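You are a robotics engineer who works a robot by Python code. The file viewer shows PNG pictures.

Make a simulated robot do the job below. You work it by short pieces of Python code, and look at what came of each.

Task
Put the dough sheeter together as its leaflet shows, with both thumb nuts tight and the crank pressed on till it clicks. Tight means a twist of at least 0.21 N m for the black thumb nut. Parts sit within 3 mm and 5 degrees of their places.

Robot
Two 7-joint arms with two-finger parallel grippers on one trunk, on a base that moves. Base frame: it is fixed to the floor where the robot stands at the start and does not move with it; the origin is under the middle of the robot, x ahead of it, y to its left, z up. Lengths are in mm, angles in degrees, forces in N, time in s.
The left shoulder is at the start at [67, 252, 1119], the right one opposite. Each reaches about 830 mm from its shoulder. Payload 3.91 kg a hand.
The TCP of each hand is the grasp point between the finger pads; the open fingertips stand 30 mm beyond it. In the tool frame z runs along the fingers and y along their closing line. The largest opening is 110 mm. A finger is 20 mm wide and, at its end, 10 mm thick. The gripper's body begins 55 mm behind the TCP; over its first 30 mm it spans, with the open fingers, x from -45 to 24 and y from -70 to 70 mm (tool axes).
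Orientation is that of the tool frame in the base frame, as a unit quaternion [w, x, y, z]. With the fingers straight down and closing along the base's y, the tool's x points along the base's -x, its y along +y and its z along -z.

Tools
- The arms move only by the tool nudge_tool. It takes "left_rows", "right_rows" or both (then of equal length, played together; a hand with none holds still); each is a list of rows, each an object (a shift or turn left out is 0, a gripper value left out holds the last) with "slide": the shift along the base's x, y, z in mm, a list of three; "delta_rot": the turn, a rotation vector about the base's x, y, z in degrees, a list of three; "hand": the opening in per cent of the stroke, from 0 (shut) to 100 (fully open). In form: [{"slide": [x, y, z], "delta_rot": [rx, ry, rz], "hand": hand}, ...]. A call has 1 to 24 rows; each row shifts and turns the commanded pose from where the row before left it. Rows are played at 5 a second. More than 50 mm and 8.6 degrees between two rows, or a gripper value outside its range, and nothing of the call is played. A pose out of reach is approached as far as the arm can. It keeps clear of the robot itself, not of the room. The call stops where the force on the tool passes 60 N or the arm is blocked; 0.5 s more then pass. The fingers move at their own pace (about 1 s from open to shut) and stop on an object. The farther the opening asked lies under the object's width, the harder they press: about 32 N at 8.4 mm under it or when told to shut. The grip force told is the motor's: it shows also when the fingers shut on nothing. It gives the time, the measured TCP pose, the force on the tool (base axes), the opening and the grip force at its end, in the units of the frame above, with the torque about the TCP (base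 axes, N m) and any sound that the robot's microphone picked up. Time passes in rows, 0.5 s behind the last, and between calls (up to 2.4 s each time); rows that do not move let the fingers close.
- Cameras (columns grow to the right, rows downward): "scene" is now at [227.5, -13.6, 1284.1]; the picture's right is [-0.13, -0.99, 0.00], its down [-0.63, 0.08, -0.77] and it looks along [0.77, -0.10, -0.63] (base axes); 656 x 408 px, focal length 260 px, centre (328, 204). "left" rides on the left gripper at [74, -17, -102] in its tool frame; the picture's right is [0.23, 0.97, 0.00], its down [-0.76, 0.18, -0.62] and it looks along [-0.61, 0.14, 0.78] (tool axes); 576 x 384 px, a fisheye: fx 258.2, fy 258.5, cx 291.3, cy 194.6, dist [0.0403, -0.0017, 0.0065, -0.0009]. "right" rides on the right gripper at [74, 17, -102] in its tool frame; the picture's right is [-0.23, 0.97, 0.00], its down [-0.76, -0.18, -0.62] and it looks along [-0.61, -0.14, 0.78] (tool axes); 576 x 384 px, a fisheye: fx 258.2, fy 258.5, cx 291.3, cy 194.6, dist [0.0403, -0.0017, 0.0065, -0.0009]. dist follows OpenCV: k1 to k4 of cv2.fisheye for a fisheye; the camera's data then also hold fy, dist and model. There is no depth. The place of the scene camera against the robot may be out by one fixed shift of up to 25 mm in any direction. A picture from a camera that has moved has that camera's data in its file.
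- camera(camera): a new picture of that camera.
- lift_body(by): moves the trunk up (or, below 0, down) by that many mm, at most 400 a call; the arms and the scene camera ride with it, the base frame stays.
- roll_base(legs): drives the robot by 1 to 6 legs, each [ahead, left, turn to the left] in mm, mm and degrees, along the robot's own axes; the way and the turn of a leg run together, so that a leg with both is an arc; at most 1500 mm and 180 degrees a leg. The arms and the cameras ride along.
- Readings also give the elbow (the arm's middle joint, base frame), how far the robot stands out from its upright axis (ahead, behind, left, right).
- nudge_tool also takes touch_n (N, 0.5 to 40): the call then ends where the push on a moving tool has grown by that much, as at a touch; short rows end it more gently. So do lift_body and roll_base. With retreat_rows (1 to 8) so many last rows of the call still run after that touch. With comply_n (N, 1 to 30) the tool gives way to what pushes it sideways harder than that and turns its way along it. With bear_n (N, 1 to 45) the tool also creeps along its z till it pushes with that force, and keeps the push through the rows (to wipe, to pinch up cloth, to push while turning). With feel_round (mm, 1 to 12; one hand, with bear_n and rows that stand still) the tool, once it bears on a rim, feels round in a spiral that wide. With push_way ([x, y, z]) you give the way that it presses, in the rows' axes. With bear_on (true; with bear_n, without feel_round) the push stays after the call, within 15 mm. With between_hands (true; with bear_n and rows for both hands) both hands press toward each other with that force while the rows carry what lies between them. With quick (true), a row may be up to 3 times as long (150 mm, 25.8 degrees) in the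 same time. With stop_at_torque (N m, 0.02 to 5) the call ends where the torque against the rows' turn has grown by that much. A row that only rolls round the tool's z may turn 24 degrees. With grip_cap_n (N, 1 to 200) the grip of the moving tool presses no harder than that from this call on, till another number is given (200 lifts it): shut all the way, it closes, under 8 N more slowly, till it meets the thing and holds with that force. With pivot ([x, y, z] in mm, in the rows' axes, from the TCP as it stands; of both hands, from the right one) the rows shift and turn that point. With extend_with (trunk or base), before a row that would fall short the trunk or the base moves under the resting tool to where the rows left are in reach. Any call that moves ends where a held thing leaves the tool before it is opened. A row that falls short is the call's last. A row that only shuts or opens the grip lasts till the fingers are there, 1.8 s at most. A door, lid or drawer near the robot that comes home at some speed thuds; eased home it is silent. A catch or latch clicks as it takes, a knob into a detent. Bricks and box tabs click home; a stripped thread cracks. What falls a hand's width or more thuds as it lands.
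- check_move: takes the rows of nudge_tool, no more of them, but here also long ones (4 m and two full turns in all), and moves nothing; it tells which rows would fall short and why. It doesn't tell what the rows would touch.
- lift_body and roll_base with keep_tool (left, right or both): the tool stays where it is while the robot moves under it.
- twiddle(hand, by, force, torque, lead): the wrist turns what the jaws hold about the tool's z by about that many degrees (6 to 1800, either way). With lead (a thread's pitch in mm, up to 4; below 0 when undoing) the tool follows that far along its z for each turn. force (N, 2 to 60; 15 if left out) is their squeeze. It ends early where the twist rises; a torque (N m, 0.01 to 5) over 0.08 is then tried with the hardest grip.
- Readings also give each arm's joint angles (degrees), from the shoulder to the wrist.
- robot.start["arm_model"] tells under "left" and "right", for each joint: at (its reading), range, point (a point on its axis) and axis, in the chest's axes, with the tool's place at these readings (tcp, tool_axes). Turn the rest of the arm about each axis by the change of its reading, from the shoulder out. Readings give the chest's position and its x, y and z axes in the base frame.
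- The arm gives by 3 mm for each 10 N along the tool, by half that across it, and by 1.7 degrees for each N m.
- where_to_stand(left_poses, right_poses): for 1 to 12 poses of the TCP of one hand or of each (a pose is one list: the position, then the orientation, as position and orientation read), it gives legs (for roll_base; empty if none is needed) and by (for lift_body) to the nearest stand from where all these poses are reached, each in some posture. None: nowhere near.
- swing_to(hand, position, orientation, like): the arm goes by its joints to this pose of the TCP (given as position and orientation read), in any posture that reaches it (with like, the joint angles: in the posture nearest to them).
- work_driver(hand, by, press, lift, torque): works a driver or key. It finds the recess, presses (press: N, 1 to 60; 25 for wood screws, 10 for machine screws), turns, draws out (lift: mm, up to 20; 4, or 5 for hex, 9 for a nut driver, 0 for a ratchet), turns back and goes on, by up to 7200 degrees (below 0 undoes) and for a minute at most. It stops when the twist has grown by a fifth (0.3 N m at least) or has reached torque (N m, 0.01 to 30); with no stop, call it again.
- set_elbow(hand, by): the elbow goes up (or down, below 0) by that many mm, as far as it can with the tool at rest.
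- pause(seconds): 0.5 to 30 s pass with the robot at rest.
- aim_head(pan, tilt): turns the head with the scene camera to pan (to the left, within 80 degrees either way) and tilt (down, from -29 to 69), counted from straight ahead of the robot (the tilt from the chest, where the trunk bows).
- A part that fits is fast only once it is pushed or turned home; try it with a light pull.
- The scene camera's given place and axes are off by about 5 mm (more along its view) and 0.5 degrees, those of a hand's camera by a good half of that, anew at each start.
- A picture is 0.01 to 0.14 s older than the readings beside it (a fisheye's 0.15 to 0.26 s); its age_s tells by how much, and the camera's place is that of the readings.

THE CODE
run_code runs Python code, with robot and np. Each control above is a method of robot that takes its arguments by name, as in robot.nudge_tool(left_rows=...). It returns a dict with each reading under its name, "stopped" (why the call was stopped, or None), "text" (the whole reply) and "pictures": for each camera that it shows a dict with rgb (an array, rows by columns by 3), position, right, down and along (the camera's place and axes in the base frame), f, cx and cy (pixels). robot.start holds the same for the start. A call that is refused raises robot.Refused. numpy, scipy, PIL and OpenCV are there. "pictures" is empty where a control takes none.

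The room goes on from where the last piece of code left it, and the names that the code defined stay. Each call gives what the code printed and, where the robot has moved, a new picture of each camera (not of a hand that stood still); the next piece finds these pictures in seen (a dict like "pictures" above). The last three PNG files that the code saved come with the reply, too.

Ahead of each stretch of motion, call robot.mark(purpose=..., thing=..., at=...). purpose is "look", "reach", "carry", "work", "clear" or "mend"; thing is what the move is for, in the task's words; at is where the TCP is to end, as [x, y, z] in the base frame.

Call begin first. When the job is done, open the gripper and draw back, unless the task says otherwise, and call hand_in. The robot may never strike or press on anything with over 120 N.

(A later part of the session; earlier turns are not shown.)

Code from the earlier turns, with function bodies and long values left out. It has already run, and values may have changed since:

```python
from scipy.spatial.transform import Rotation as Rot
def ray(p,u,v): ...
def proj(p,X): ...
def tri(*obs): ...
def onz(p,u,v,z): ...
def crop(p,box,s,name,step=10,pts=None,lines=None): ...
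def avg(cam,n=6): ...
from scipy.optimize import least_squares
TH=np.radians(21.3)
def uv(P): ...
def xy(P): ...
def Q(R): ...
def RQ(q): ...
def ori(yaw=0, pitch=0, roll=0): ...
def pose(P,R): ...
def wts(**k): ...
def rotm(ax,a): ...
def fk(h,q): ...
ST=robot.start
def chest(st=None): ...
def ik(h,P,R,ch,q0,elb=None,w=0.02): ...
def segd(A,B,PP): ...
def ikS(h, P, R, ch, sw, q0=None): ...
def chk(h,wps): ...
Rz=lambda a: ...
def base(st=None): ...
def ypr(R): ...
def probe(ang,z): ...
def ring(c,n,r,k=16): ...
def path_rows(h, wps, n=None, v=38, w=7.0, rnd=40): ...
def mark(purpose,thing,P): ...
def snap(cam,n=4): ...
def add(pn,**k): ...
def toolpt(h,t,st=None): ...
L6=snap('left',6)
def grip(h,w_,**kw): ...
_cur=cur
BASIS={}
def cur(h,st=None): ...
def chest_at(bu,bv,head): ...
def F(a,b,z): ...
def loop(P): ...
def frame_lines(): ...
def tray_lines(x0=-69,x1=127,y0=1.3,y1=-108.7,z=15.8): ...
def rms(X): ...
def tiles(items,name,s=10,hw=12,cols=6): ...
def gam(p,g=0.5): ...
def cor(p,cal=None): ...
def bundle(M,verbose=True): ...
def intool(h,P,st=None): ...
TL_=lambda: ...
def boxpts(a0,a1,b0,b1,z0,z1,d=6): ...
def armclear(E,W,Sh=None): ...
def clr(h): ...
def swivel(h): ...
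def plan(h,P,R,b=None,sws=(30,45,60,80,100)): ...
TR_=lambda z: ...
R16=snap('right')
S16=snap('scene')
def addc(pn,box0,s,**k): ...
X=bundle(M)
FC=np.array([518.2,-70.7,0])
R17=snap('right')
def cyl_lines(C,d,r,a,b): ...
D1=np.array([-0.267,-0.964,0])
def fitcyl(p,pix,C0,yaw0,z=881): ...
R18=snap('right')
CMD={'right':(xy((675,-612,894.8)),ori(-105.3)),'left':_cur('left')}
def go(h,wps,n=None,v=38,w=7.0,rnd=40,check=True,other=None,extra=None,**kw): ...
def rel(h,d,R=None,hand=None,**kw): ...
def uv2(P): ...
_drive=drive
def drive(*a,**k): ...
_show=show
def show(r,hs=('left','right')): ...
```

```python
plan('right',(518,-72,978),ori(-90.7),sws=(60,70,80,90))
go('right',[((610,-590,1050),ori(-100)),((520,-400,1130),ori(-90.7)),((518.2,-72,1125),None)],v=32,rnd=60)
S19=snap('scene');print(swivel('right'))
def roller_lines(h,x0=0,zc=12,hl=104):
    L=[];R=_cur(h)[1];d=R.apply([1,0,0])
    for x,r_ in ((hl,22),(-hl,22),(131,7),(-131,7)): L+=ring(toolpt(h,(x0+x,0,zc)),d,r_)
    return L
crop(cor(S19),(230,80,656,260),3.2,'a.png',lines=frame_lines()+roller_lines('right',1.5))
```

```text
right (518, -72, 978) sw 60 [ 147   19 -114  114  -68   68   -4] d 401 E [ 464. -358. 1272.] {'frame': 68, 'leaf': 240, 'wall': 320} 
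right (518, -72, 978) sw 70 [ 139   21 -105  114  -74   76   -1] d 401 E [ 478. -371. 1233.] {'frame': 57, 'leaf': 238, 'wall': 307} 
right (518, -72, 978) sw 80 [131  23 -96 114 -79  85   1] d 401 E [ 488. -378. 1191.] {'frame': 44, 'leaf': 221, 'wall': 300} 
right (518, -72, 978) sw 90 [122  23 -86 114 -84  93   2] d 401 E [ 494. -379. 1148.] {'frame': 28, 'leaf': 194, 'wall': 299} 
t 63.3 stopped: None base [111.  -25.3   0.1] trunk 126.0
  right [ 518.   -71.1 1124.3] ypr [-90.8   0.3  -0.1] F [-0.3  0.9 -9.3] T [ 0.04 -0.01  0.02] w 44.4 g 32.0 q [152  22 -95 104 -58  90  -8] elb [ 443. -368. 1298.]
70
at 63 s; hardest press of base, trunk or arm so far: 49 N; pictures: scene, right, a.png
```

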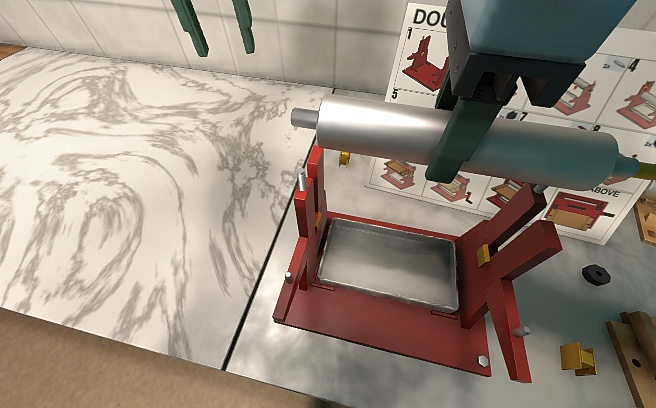

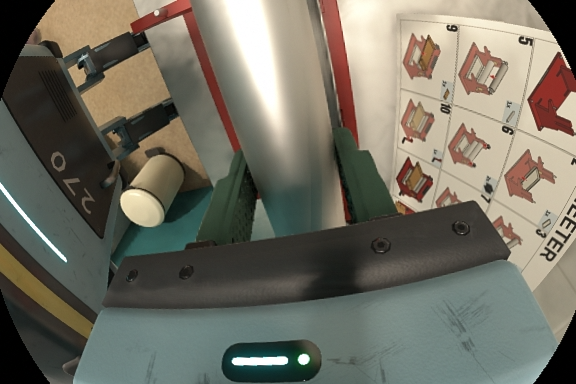

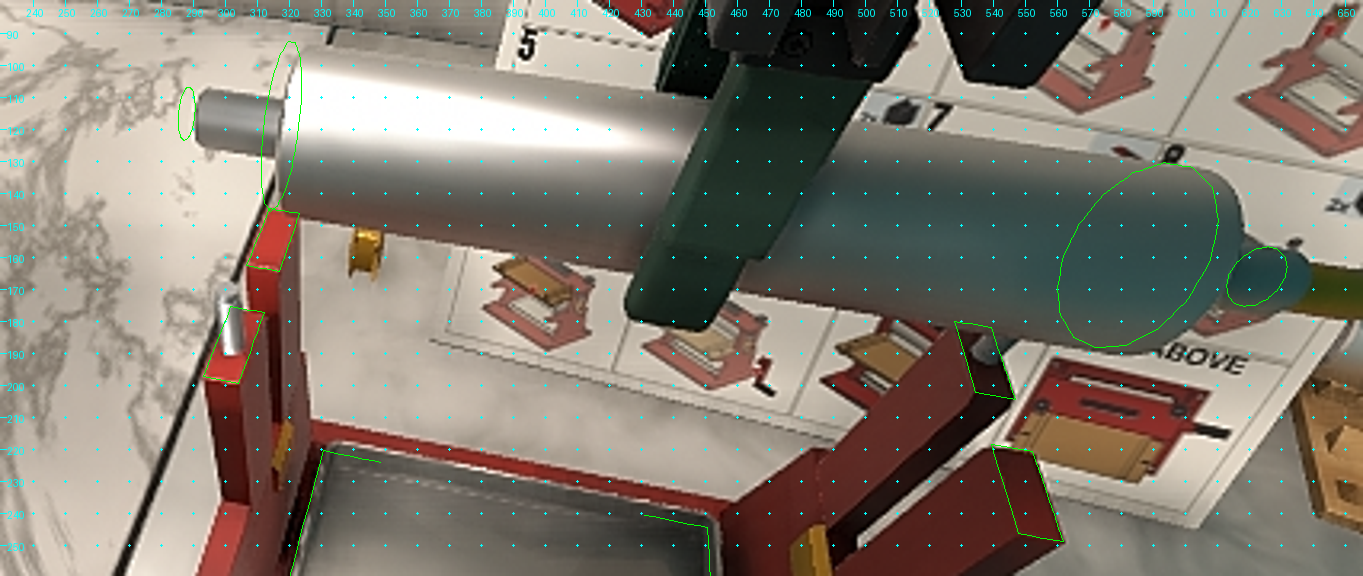

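```python
LL=roller_lines('right',-3.2,12,105)
crop(cor(S19),(280,85,350,160),10,'a.png',lines=LL)
crop(cor(S19),(550,120,656,200),10,'b.png',lines=LL)
crop(gam(S19,.6),(590,130,656,200),12,'c.png',step=0)
```

```text
at 63 s; hardest press of base, trunk or arm so far: 49 N; pictures: a.png, b.png, c.png
```

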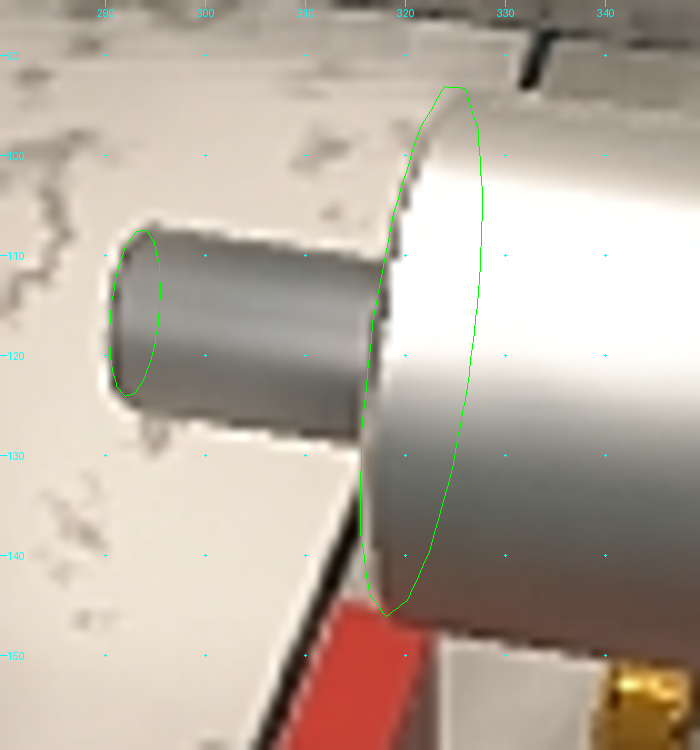

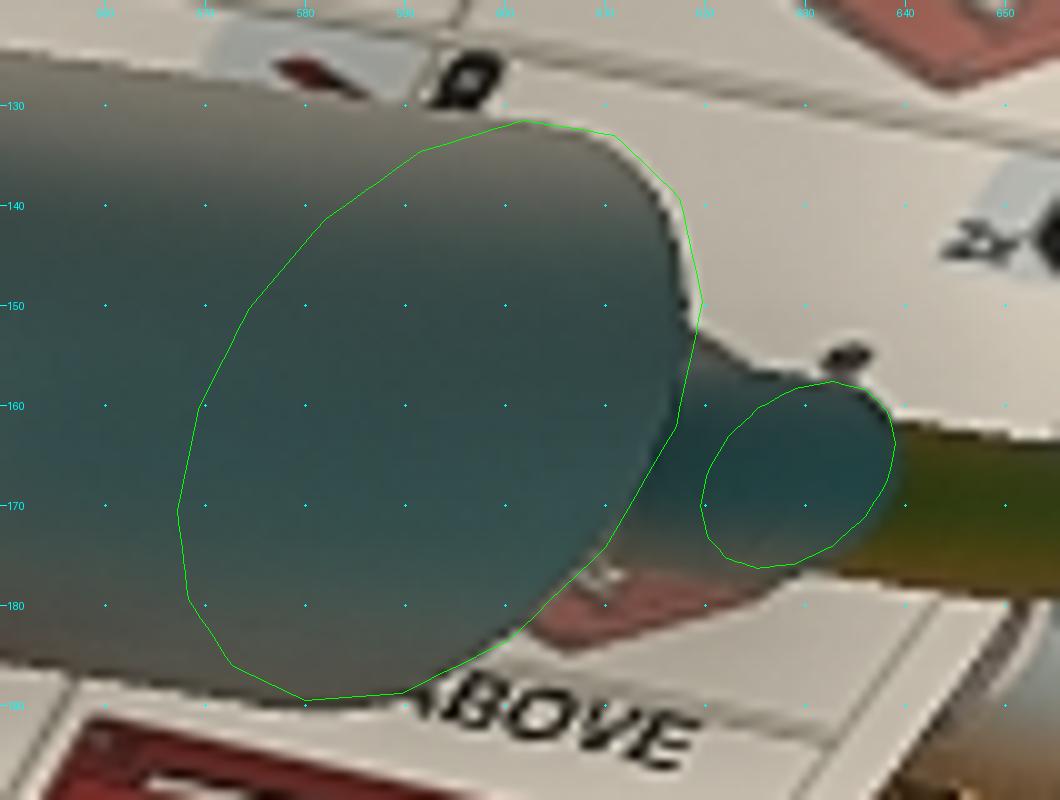

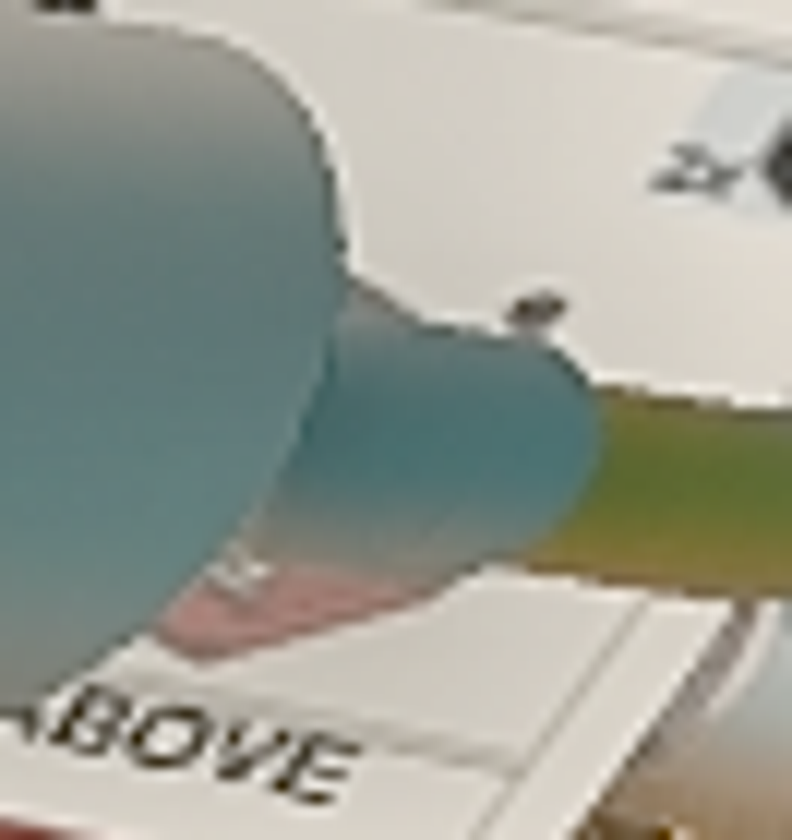

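```python
mark('carry','lower roller',(518.2,-67.5,980))
go('right',[((518.2,-67.8,1078),ori(-90.66))],v=20)
r=go('right',[((518.2,-67.8,1005),None)],v=6,touch_n=5)
S20=snap('scene');print(clr('right'),swivel('right'))
crop(cor(S20),(270,130,590,300),4.2,'a.png')
```

```text
t 64.6 stopped: None base [111.  -25.3   0.1] trunk 126.0
  right [ 517.   -66.7 1076.6] ypr [-90.8   0.3  -0.1] F [ 0.1  0.7 -8.2] T [0.02 0.   0.01] w 44.4 g 31.2 q [148  22 -98 109 -63  85  -5] elb [ 457. -367. 1285.]
t 67.5 stopped: stopped in row 11 (right hand): the force on the tool changed by as much as was asked; the commanded pose now lies on the row's line, as far along as the tool got base [111.  -25.3   0.1] trunk 126.0
  right [ 517.7  -67.9 1027.1] ypr [-90.5   0.3   0. ] F [ -3.2   0.5 -10.1] T [ 0.04  0.08 -0.01] w 44.4 g 31.5 q [ 144   21 -102  112  -68   80   -4] elb [ 470. -368. 1260.]
{'frame': 100, 'leaf': 263, 'wall': 309} 69
at 68 s; hardest press of base, trunk or arm so far: 49 N; pictures: scene, right, a.png
```

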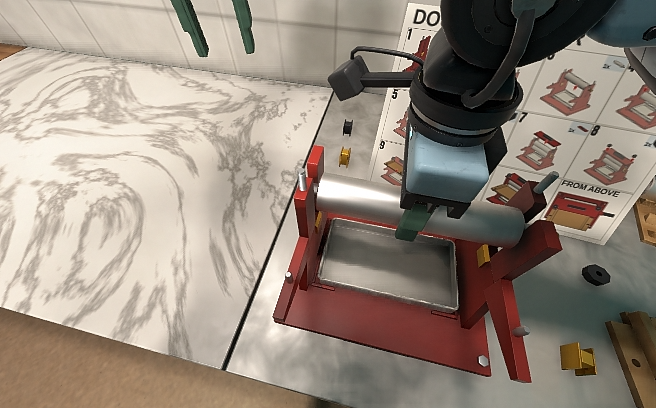

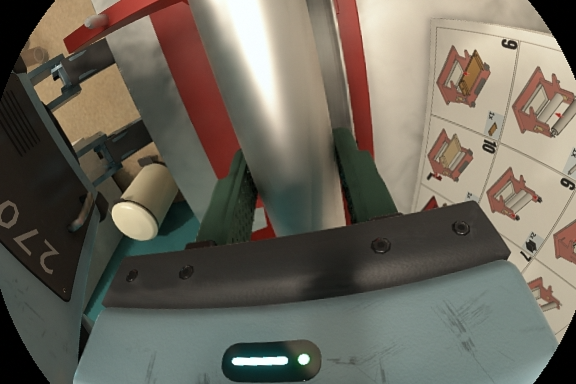

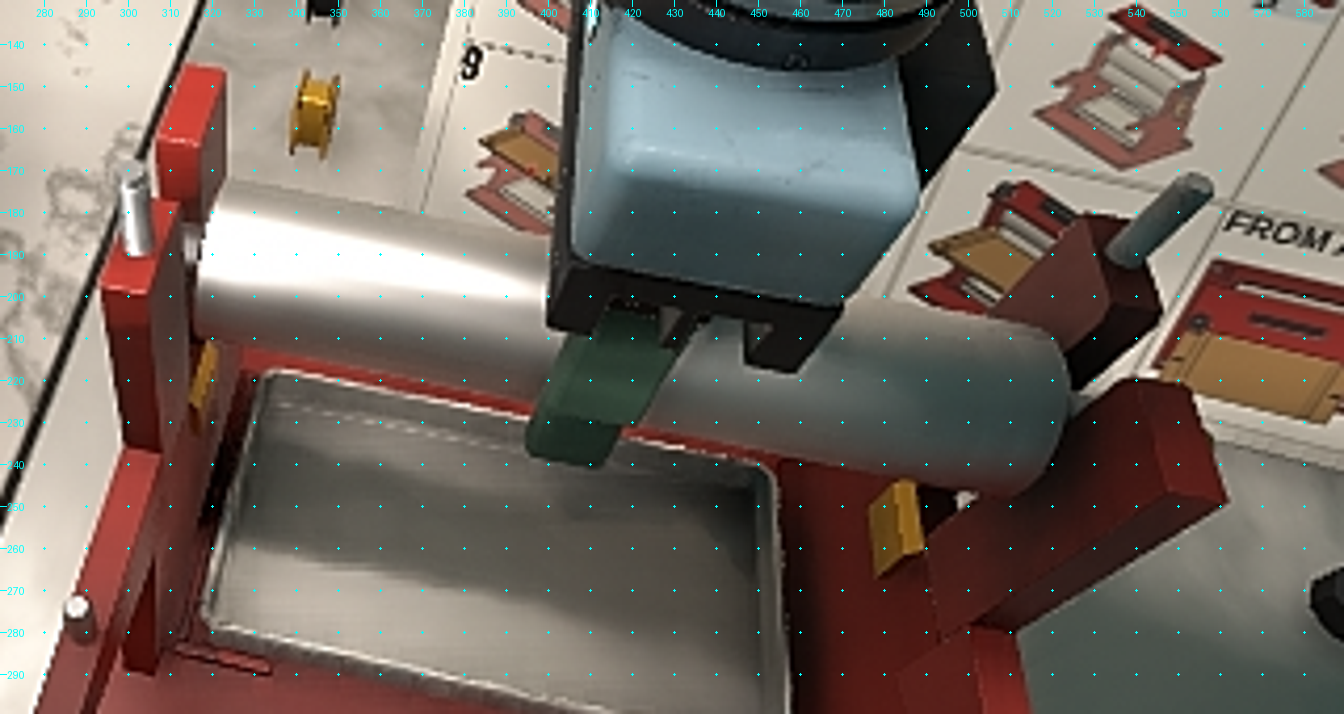

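```python
r=go('right',[((517.2,-67.8,1018),None),((517.2,-67.8,974),None)],v=5,rnd=3,touch_n=8,extra=[{},{}])
S21=snap('scene');print(clr('right'),swivel('right'))
crop(cor(S21),(270,130,590,300),4.2,'a.png',lines=roller_lines('right',-3.2,12,104.3))
```

```text
t 70.7 stopped: stopped in row 13 (right hand): the force on the tool changed by as much as was asked; the commanded pose now lies on the row's line, as far along as the tool got base [111.  -25.3   0.1] trunk 127.0
  right [517.5 -68.  977.9] ypr [-90.5   0.2  -0.3] F [ 0.8 -0.5 -8.2] T [ 0.    0.01 -0.04] w 44.4 g 32.6 q [ 140   20 -105  114  -74   76   -1] elb [ 478. -365. 1240.]
{'frame': 61, 'leaf': 240, 'wall': 314} 69
at 71 s; hardest press of base, trunk or arm so far: 49 N; pictures: scene, right, a.png
```

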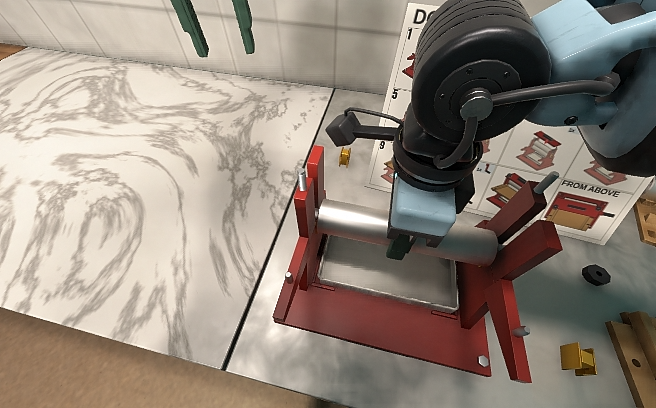

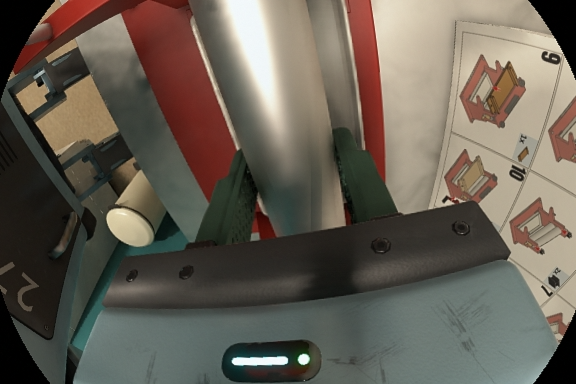

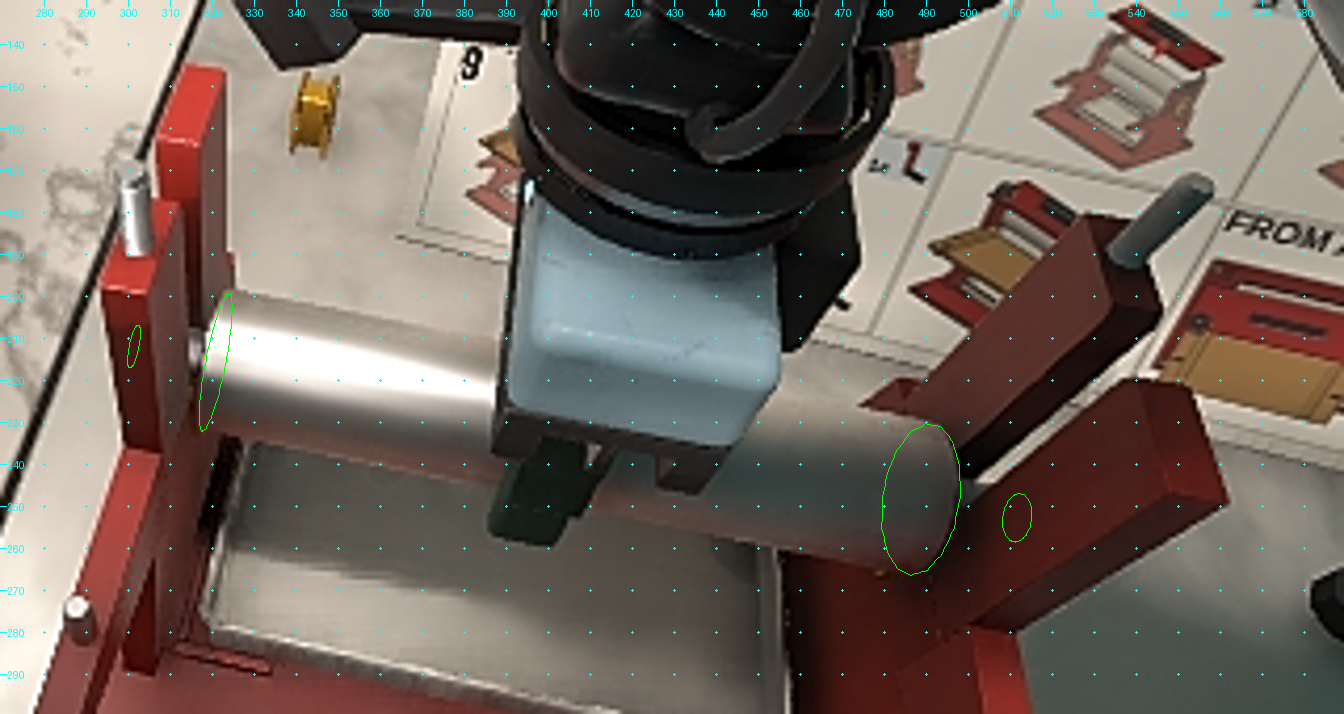

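```python
mark('clear','lower roller',(500,-110,1130))
rel('right',(0,0,-2.5),extra=[{'hand':55},{'hand':55}])
go('right',[((517.5,-68,1125),None),((480,-150,1135),ori(-45),45)],rnd=25)
S22=snap('scene')
mark('reach','brass blocks',(440,-323,899))
drive(105,-150,0)
S23=snap('scene')
RL=lambda z:cyl_lines((FC[0],FC[1],z),(np.sin(np.radians(0.66)),np.cos(np.radians(.66)),0),22,-104.3,104.3)+cyl_lines((FC[0],FC[1],z),(np.sin(np.radians(0.66)),np.cos(np.radians(.66)),0),7.5,-131,131)
crop(cor(S22),(270,130,590,300),4.2,'a.png',lines=RL(965.5))
crop(cor(S23),(160,120,480,290),4.2,'b.png',lines=RL(965.5)+frame_lines())
for p,pp in ((R16,[(142.5,26.5),(161,21.5),(144.5,37.5),(163,33)]),(S16,[(578.5,341.5),(580.3,367),(592.5,347.3),(596.3,373.7)]),(L6,[(412,72.5),(436.5,83.7),(406.5,87),(430,97.5)])): print([uv(onz(cor(p),*q,881.5)) for q in pp])
print([uv(onz(cor(L6),*q,874)) for q in [(307,53),(338,59),(302.5,67.5),(333.5,75)]])
plan('right',(440,-323,899),ori(0),sws=(60,70,80));plan('right',(517,-186,1022),ori(0),sws=(60,70,80));plan('right',(517,-186,1130),ori(0),sws=(60,70,80))
plan('left',(728,34,900),ori(-3,22),sws=(70,90));plan('left',(508,45,1022),ori(0,22),sws=(70,90));plan('left',(508,45,1130),ori(0,22),sws=(70,90))
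```

```text
t 71.5 stopped: None base [111.  -25.3   0.1] trunk 127.0
  right [517.8 -66.6 976. ] ypr [-90.5   0.2  -0.3] F [-1.  -0.7  0.6] T [ 0.02 -0.01  0.01] w 60.5 g 0.0 q [ 140   20 -106  114  -74   76   -1] elb [ 480. -364. 1236.]
  !! left_mean force: [0.1, -0.16, 0.03]
  !! right_mean force: [0.29, 0.04, 0.25]
t 74.4 stopped: None base [111.  -25.3   0.1] trunk 127.0
  right [ 480.2 -148.1 1135.9] ypr [-45.    0.4  -0.3] F [ 0.7 -1.7 -0.4] T [-0.    0.02  0.05] w 44.6 g 0.2 q [148  36 -85 117 -59  98 -50] elb [ 426. -449. 1270.]
t 76.5 stopped: None base [ 103.4 -151.7    0. ] trunk 126.0
  left [ 634.9   53.7 1129.6] ypr [19.8  4.7  0.2] F [ 0.4  0.1 -0.1] T [ 0.01 -0.03 -0.02] w 45.3 g 0.2 q [ 140   38  -88   91  -76  102 -105] elb [ 428.  282. 1234.]
  right [ 473.9 -277.1 1136.1] ypr [-45.2   0.5  -0.3] F [0.2 0.9 0.4] T [-0.02 -0.01  0.03] w 44.6 g 0.1 q [147  36 -85 117 -59  98 -50] elb [ 421. -571. 1266.]
[array([ 429.2, -311.3,  881.5]), array([ 457.9, -316.3,  881.5]), array([ 425.9, -326.6,  881.5]), array([ 454.8, -332.1,  881.5])]
[array([ 457.4, -318.1,  881.5]), array([ 427.4, -310.5,  881.5]), array([ 454.1, -333.2,  881.5]), array([ 424.1, -327.1,  881.5])]
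[array([753.4,  25.1, 881.5]), array([722.3,  25.8, 881.5]), array([752.9,  40.9, 881.5]), array([722.6,  41.9, 881.5])]
[array([855.7,  39.4, 874. ]), array([826.1,  37.1, 874. ]), array([856.3,  54. , 874. ]), array([825.6,  53.4, 874. ])]
right (440, -323, 899) sw 60 [ 148   38 -130  139  -89   59  -88] d 284 E [ 420. -588. 1245.] {'frame': 90, 'leaf': 242, 'wall': 90} 
right (440, -323, 899) sw 70 [ 138   43 -119  139  -91   69  -88] d 284 E [ 420. -610. 1200.] {'frame': 90, 'leaf': 242, 'wall': 68} 
right (440, -323, 899) sw 80 [ 126   47 -107  139  -94   79  -88] d 284 E [ 418. -624. 1152.] {'frame': 90, 'leaf': 236, 'wall': 54} 
right (517, -186, 1022) sw 60 [ 151   18 -110  110  -63   73  -98] d 419 E [ 450. -477. 1291.] {'frame': 87, 'leaf': 251, 'wall': 201} 
right (517, -186, 1022) sw 70 [ 143   20 -101  110  -69   80  -94] d 419 E [ 466. -488. 1253.] {'frame': 87, 'leaf': 249, 'wall': 190} 
right (517, -186, 1022) sw 80 [134  21 -92 110 -74  88 -92] d 419 E [ 479. -492. 1213.] {'frame': 87, 'leaf': 238, 'wall': 186} 
right (517, -186, 1130) sw 60 [ 159   18 -104  101  -52   84 -104] d 454 E [ 420. -479. 1332.] {'frame': 195, 'leaf': 307, 'wall': 199} 
right (517, -186, 1130) sw 70 [151  19 -95 101 -58  91 -99] d 454 E [ 442. -485. 1300.] {'frame': 190, 'leaf': 301, 'wall': 193} 
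right (517, -186, 1130) sw 80 [143  19 -85 101 -64  98 -95] d 454 E [ 461. -485. 1265.] {'frame': 181, 'leaf': 277, 'wall': 193} 
left (728, 34, 900) sw 70 [ 129   32 -115   90 -101   60 -120] d 494 E [ 463.  256. 1168.] {'frame': 18, 'leaf': 92, 'wall': 738} 
left (728, 34, 900) sw 90 [ 113   35  -91   90 -113   74 -124] d 494 E [ 458.  269. 1098.] {'frame': 10, 'leaf': 92, 'wall': 738} 
left (508, 45, 1022) sw 70 [ 157   50 -116  139  -92   73  -93] d 283 E [ 361.  337. 1263.] {'frame': 83, 'leaf': 337, 'wall': 749} 
left (508, 45, 1022) sw 90 [129  53 -85 139 -97  93 -95] d 283 E [ 390.  349. 1168.] {'frame': 83, 'leaf': 337, 'wall': 749} 
left (508, 45, 1130) sw 70 [ 170   49 -110  129  -73   80 -104] d 328 E [ 326.  333. 1307.] {'frame': 186, 'leaf': 392, 'wall': 749} 
left (508, 45, 1130) sw 90 [ 143   50  -80  129  -80   99 -100] d 328 E [ 381.  338. 1229.] {'frame': 170, 'leaf': 392, 'wall': 749}
at 77 s; hardest press of base, trunk or arm so far: 49 N; pictures: scene, right, left, a.png, b.png
```

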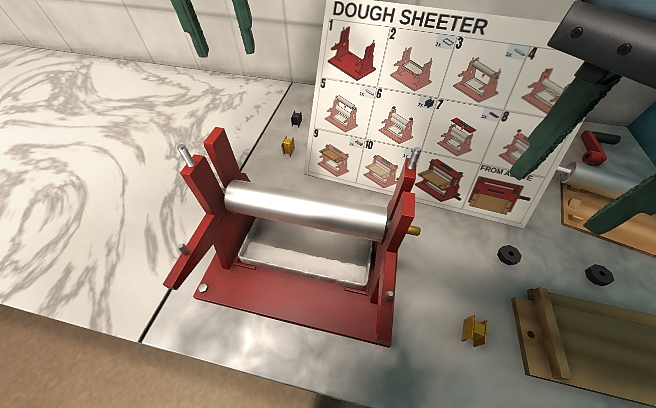

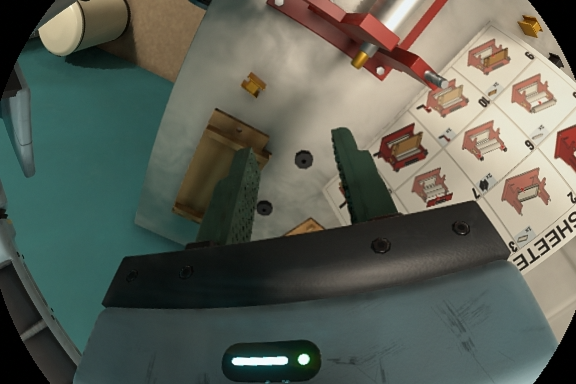

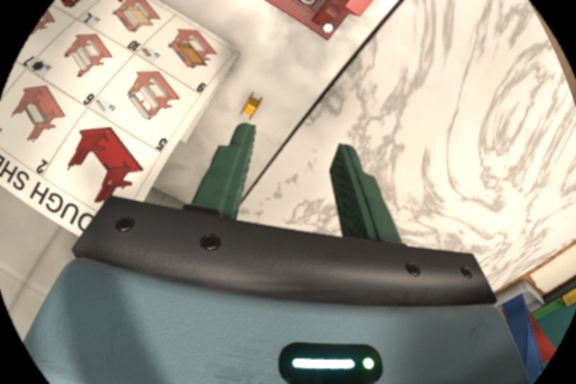

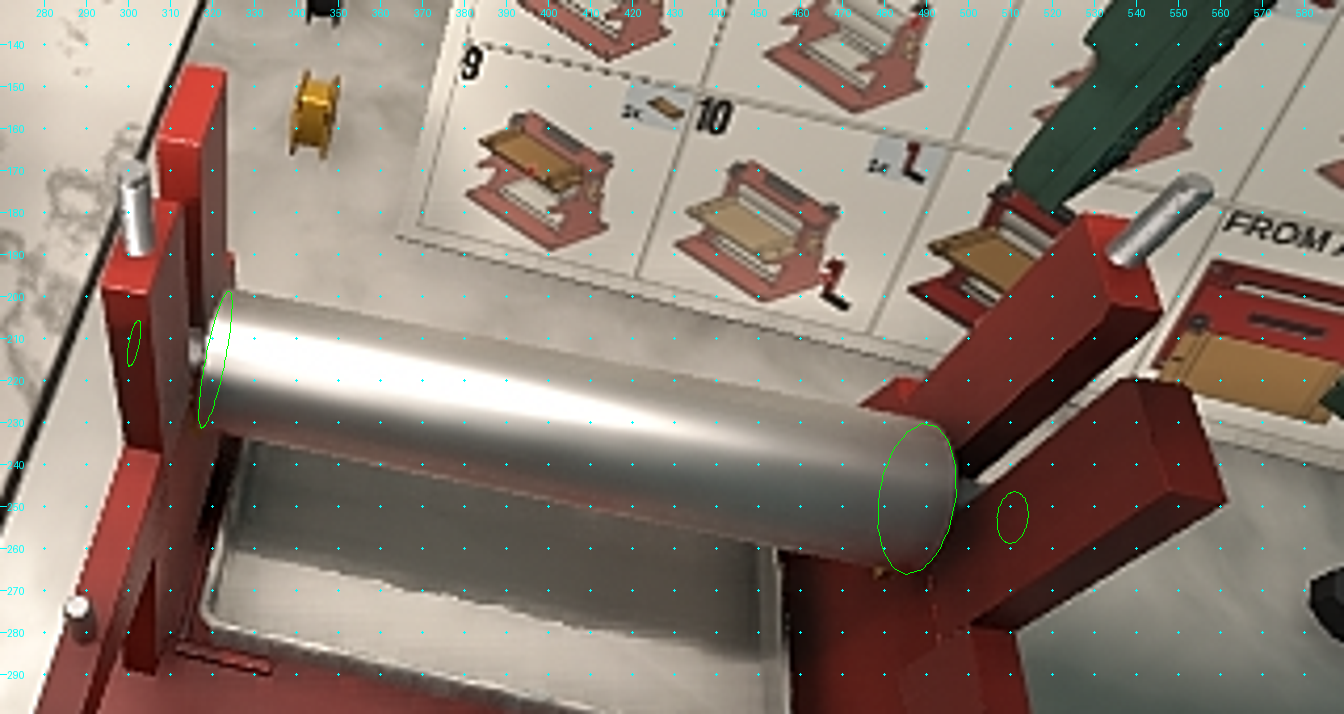

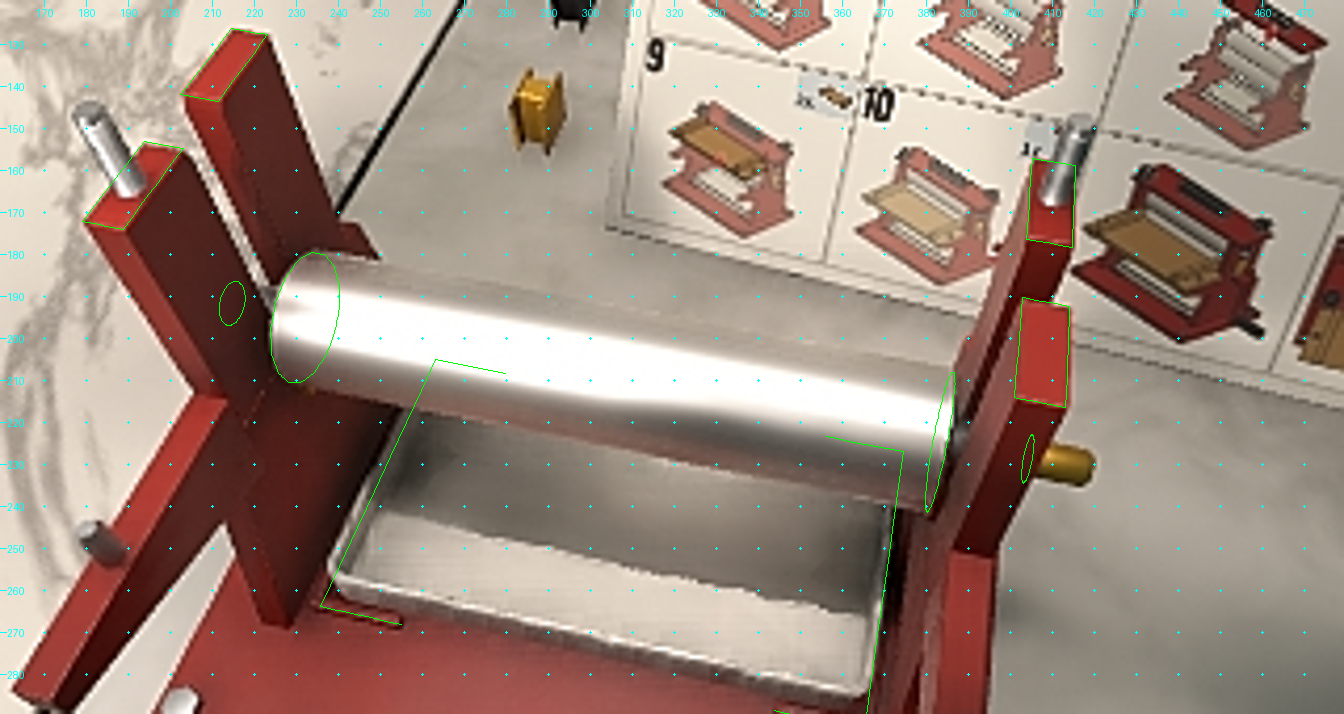

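```python
mark('reach','brass blocks',(441,-322,899))
go('right',[((445,-318,1000),ori(-11.5),40),((441,-322,935),None)],other=[((700,42,1000),ori(-1.5,19),40),((718,34,935),None)])
R24=snap('right');L24=snap('left',6);print(clr('left'),clr('right'))
def block_lines(C,yaw,zt,H,hl=15,hw=9.2,cl=9,cw=6.8):
    c,s=np.cos(np.radians(yaw)),np.sin(np.radians(yaw));P=lambda a,b,z:xy((C[0]+a*c-b*s,C[1]+a*s+b*c,z))
    o=[(-hl,hw),(hl,hw),(hl,cw),(cl,cw),(cl,-cw),(hl,-cw),(hl,-hw),(-hl,-hw),(-hl,-cw),(-cl,-cw),(-cl,cw),(-hl,cw)]
    return loop([P(a,b,zt) for a,b in o])+[(P(-hl,b,zt),P(-hl,b,zt-H)) for b in (hw,-hw)]+[(P(-cl,cw,zt-H),P(-cl,-cw,zt-H))]
crop(cor(R24),(240,80,340,180),10,'a.png',lines=block_lines((441,-322),-11.5,881,31))
crop(cor(L24),(250,80,350,180),10,'b.png',lines=block_lines((738,33.5),-1.5,882,31))
```

```text
t 78.6 stopped: None base [ 103.5 -152.     0. ] trunk 126.0
  left [717.7  34.2 935.7] ypr [-1.4 19.  -0.1] F [-0.4 -0.2  0.5] T [0.04 0.02 0.01] w 40.5 g 0.0 q [ 122   36  -98   92 -103   74 -123] elb [ 460.  270. 1140.]
  right [ 441.1 -318.5  933.2] ypr [-11.5  -0.2   0.2] F [ 0.2 -0.3 -0.5] T [-0.01 -0.01 -0.01] w 39.5 g 0.1 q [124  47 -97 139 -89  85 -77] elb [ 417. -624. 1148.]
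{'frame': 35, 'leaf': 113, 'wall': 738} {'frame': 100, 'leaf': 249, 'wall': 51}
at 79 s; hardest press of base, trunk or arm so far: 49 N; pictures: scene, right, left, a.png, b.png
```

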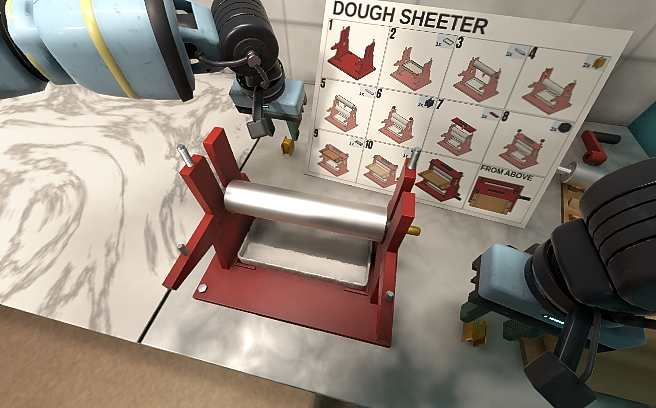

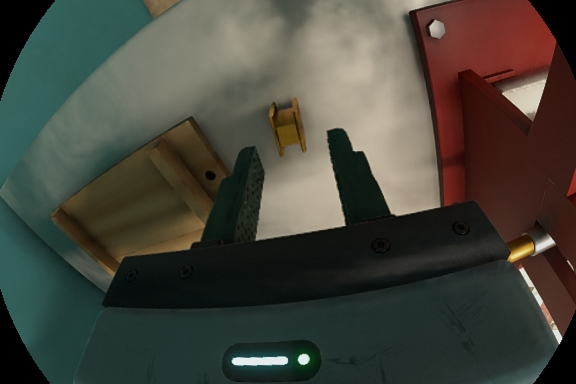

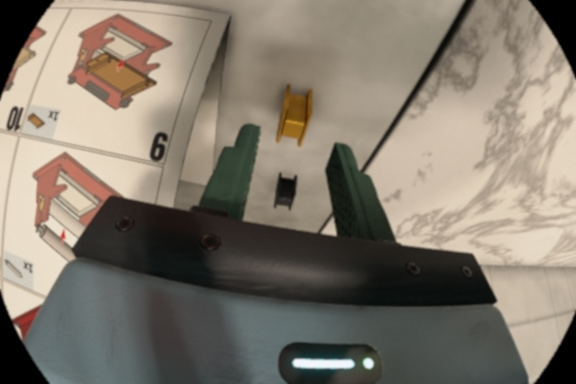

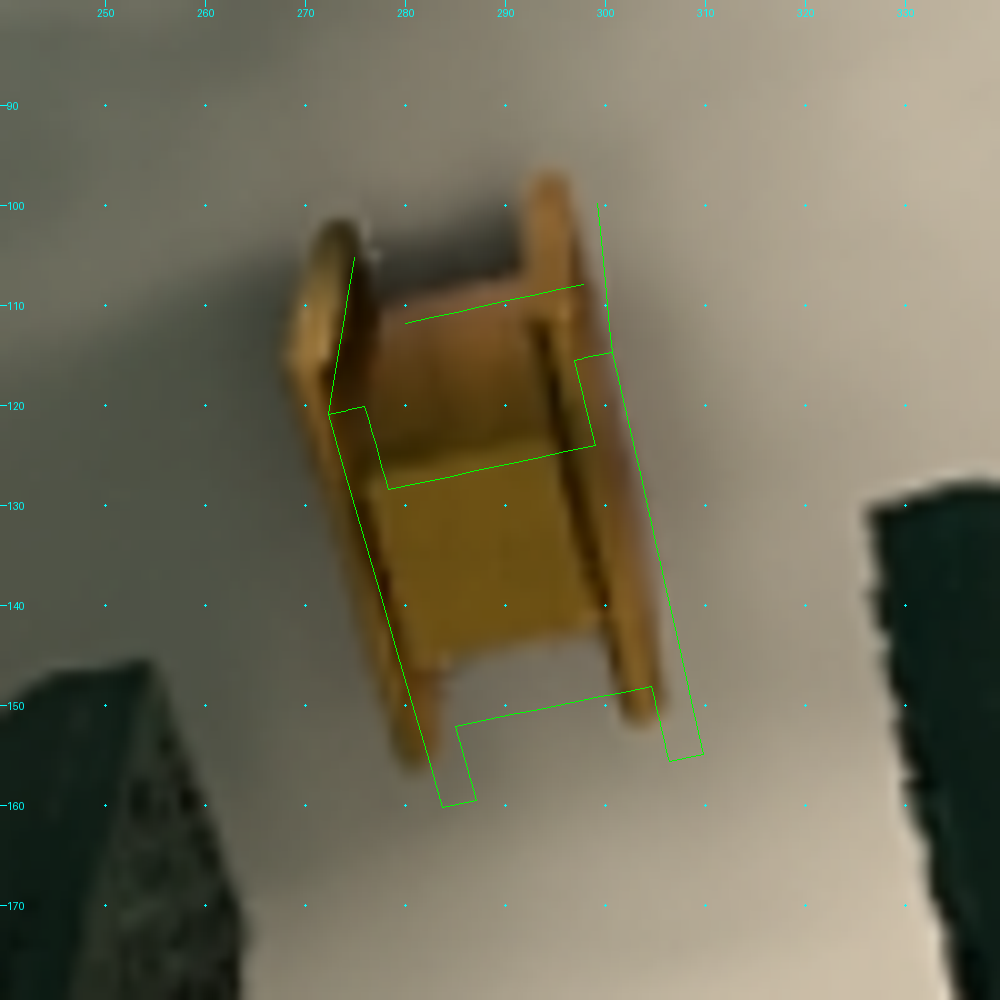

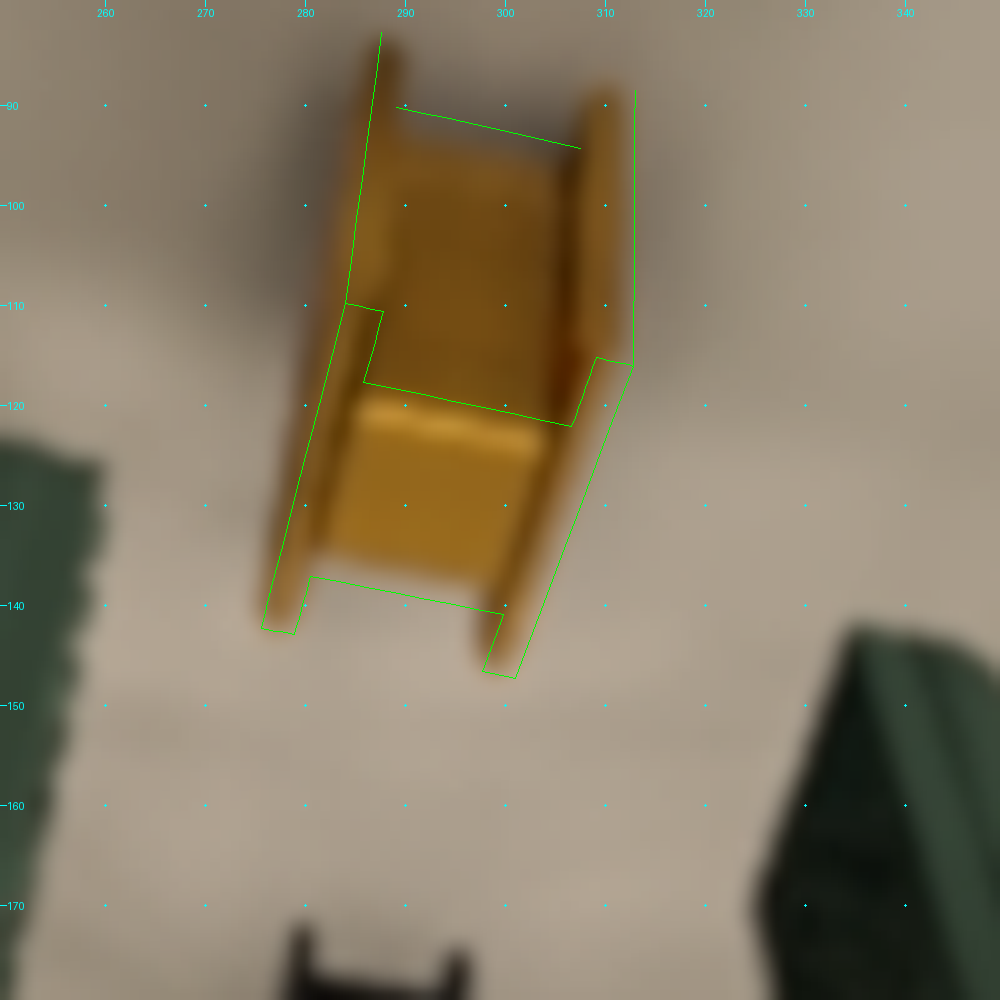

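```python
def sync(h,k=1.):
    p,R=_cur(h);CMD[h]=(CMD[h][0]+k*(p-CMD[h][0]),Rot.from_rotvec(k*(R*CMD[h][1].inv()).as_rotvec())*CMD[h][1])
sync('left',.7);sync('right',.7)
go('right',[((438.3,-323.8,899),None,30)],other=[((730.2,33,899.5),None,30)],v=18)
R25=snap('right');L25=snap('left',6)
BK=dict(cl=7.5,cw=6.5,hw=9.3)
crop(cor(R25),(240,80,350,200),8,'a.png',lines=block_lines((438.3,-323.8),-11.5,881,31,**BK))
crop(cor(L25),(240,80,350,200),8,'b.png',lines=block_lines((738,33),-1.5,882,31,**BK))
```

```text
t 79.9 stopped: None base [ 103.5 -152.     0. ] trunk 126.0
  left [731.7  33.2 900.4] ypr [-1.4 19.  -0.1] F [1.1 0.2 0. ] T [-0.01 -0.02 -0.01] w 30.7 g 0.1 q [ 119   34  -99   87 -105   71 -124] elb [ 466.  260. 1123.]
  right [ 439.3 -323.6  900.3] ypr [-11.5  -0.2   0.1] F [ 0.2 -0.2  0.6] T [0.   0.01 0.01] w 29.8 g 0.1 q [ 120   48 -100  139  -95   83  -77] elb [ 418. -630. 1129.]
at 80 s; hardest press of base, trunk or arm so far: 49 N; pictures: scene, right, left, a.png, b.png
```

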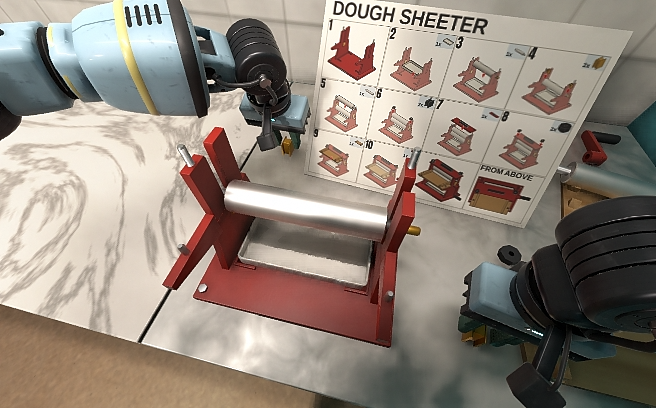

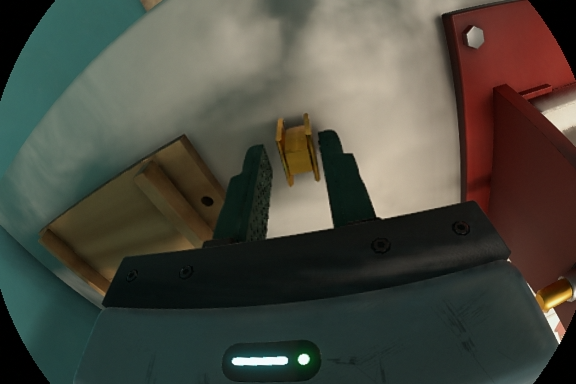

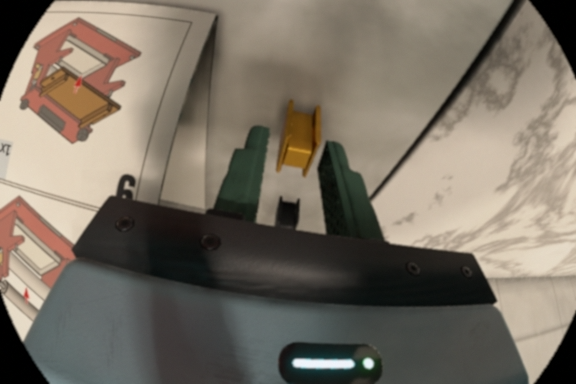

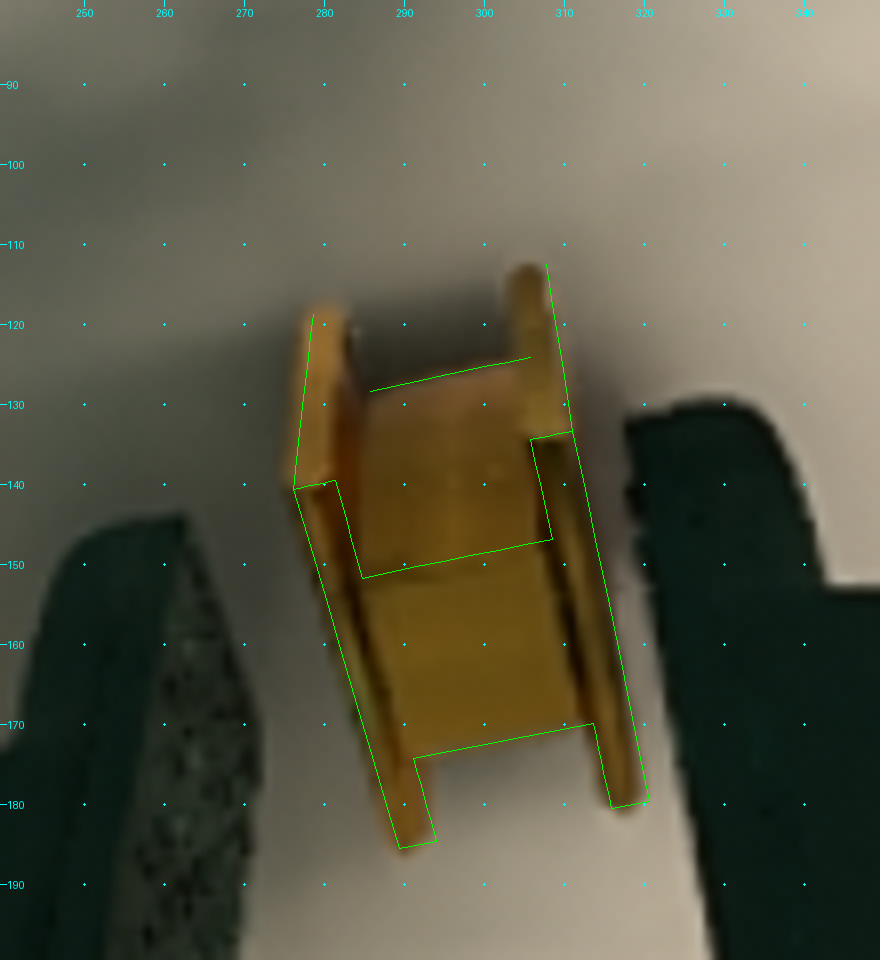

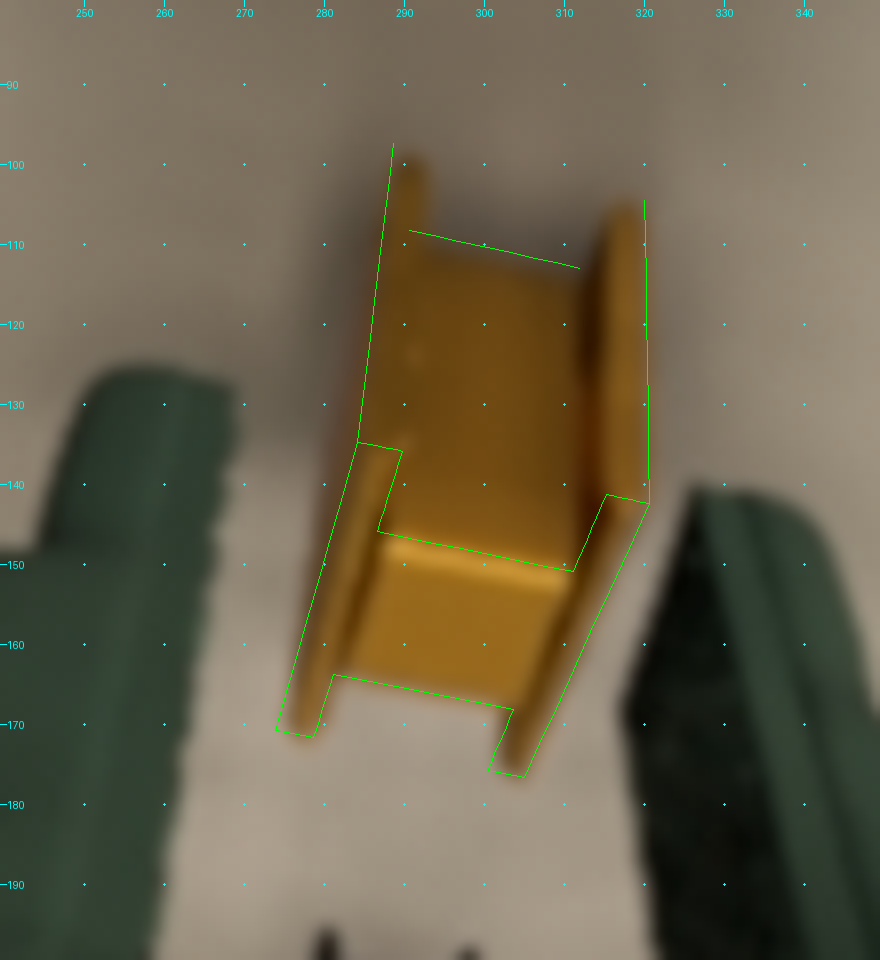

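```python
show(robot.nudge_tool(left_rows=[{'hand':0}],right_rows=[{'hand':0}]))
def hold(h,C,yaw):
    p,R=_cur(h);return R.inv().apply(xy(C)-p),R.inv()*Rot.from_euler('z',TH+np.radians(yaw))
HB={'right':hold('right',(438.3,-323.5,850),-11.5),'left':hold('left',(738,33.05,851),-1.4)}
mark('carry','brass blocks',(517.9,-186.4,1023))
go('right',[((445,-315,1060),None),((470,-270,1140),ori(-3)),((517.9,-186.4,1140),ori(-0.66)),((517.9,-186.4,1104),None)],other=[((690,45,1030),None),((620,45,1140),None),((513.2,45.1,1140),ori(-0.66,19)),((513.2,45.1,1103.5),None)],rnd=25)
R26=snap('right');L26=snap('left',6);S26=snap('scene')
def held_lines(h,H=31):
    p,R=_cur(h);t,Rb=HB[h];hl,hw,cl,cw=15,9.3,7.5,6.5
    P=lambda a,b,z:p+R.apply(t+Rb.apply([a,b,z]))
    o=[(-hl,hw),(hl,hw),(hl,cw),(cl,cw),(cl,-cw),(hl,-cw),(hl,-hw),(-hl,-hw),(-hl,-cw),(-cl,-cw),(-cl,cw),(-hl,cw)]
    return loop([P(a,b,H) for a,b in o])+[(P(-hl,b,H),P(-hl,b,0)) for b in (hw,-hw)]+[(P(-cl,cw,0),P(-cl,-cw,0))]
crop(cor(R26),(240,50,350,200),8,'a.png',lines=frame_lines()+held_lines('right'))
crop(cor(L26),(250,40,360,190),8,'b.png',lines=frame_lines()+held_lines('left'))
```

```text
t 80.4 stopped: None base [ 103.5 -152.     0. ] trunk 126.0
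  left [731.6  32.9 900.2] ypr [-1.4 19.  -0.2] F [ 0.6 -0.3  0.4] T [-0.04 -0.01 -0.02] w 18.1 g 32.0 q [ 119   34  -99   87 -105   71 -124] elb [ 466.  260. 1123.]
  right [ 439.3 -323.6  900.2] ypr [-11.5  -0.2   0.1] F [-0.2  0.2  0.8] T [ 0.01  0.05 -0.02] w 18.0 g 31.6 q [ 120   48 -100  139  -95   83  -77] elb [ 418. -630. 1129.]
  !! left_mean force: [0.37, 0.31, -0.16]
  !! right_mean force: [-0.31, -0.08, -0.09]
t 83.6 stopped: None base [ 103.5 -152.     0. ] trunk 126.0
  left [ 512.6   46.9 1102.8] ypr [-0.9 19.3 -0.2] F [-0.3  0.3 -1.4] T [-0.01 -0.03  0.  ] w 18.0 g 31.9 q [ 143   51  -85  130  -81   94 -102] elb [ 378.  342. 1224.]
  right [ 518.7 -187.4 1102.5] ypr [-0.7  0.1 -0.2] F [ 0.6 -0.2 -1.3] T [ 0.02 -0.02  0.  ] w 17.9 g 31.7 q [139  20 -84 104 -67  98 -93] elb [ 470. -487. 1243.]
at 84 s; hardest press of base, trunk or arm so far: 49 N; pictures: scene, right, left, a.png, b.png
```

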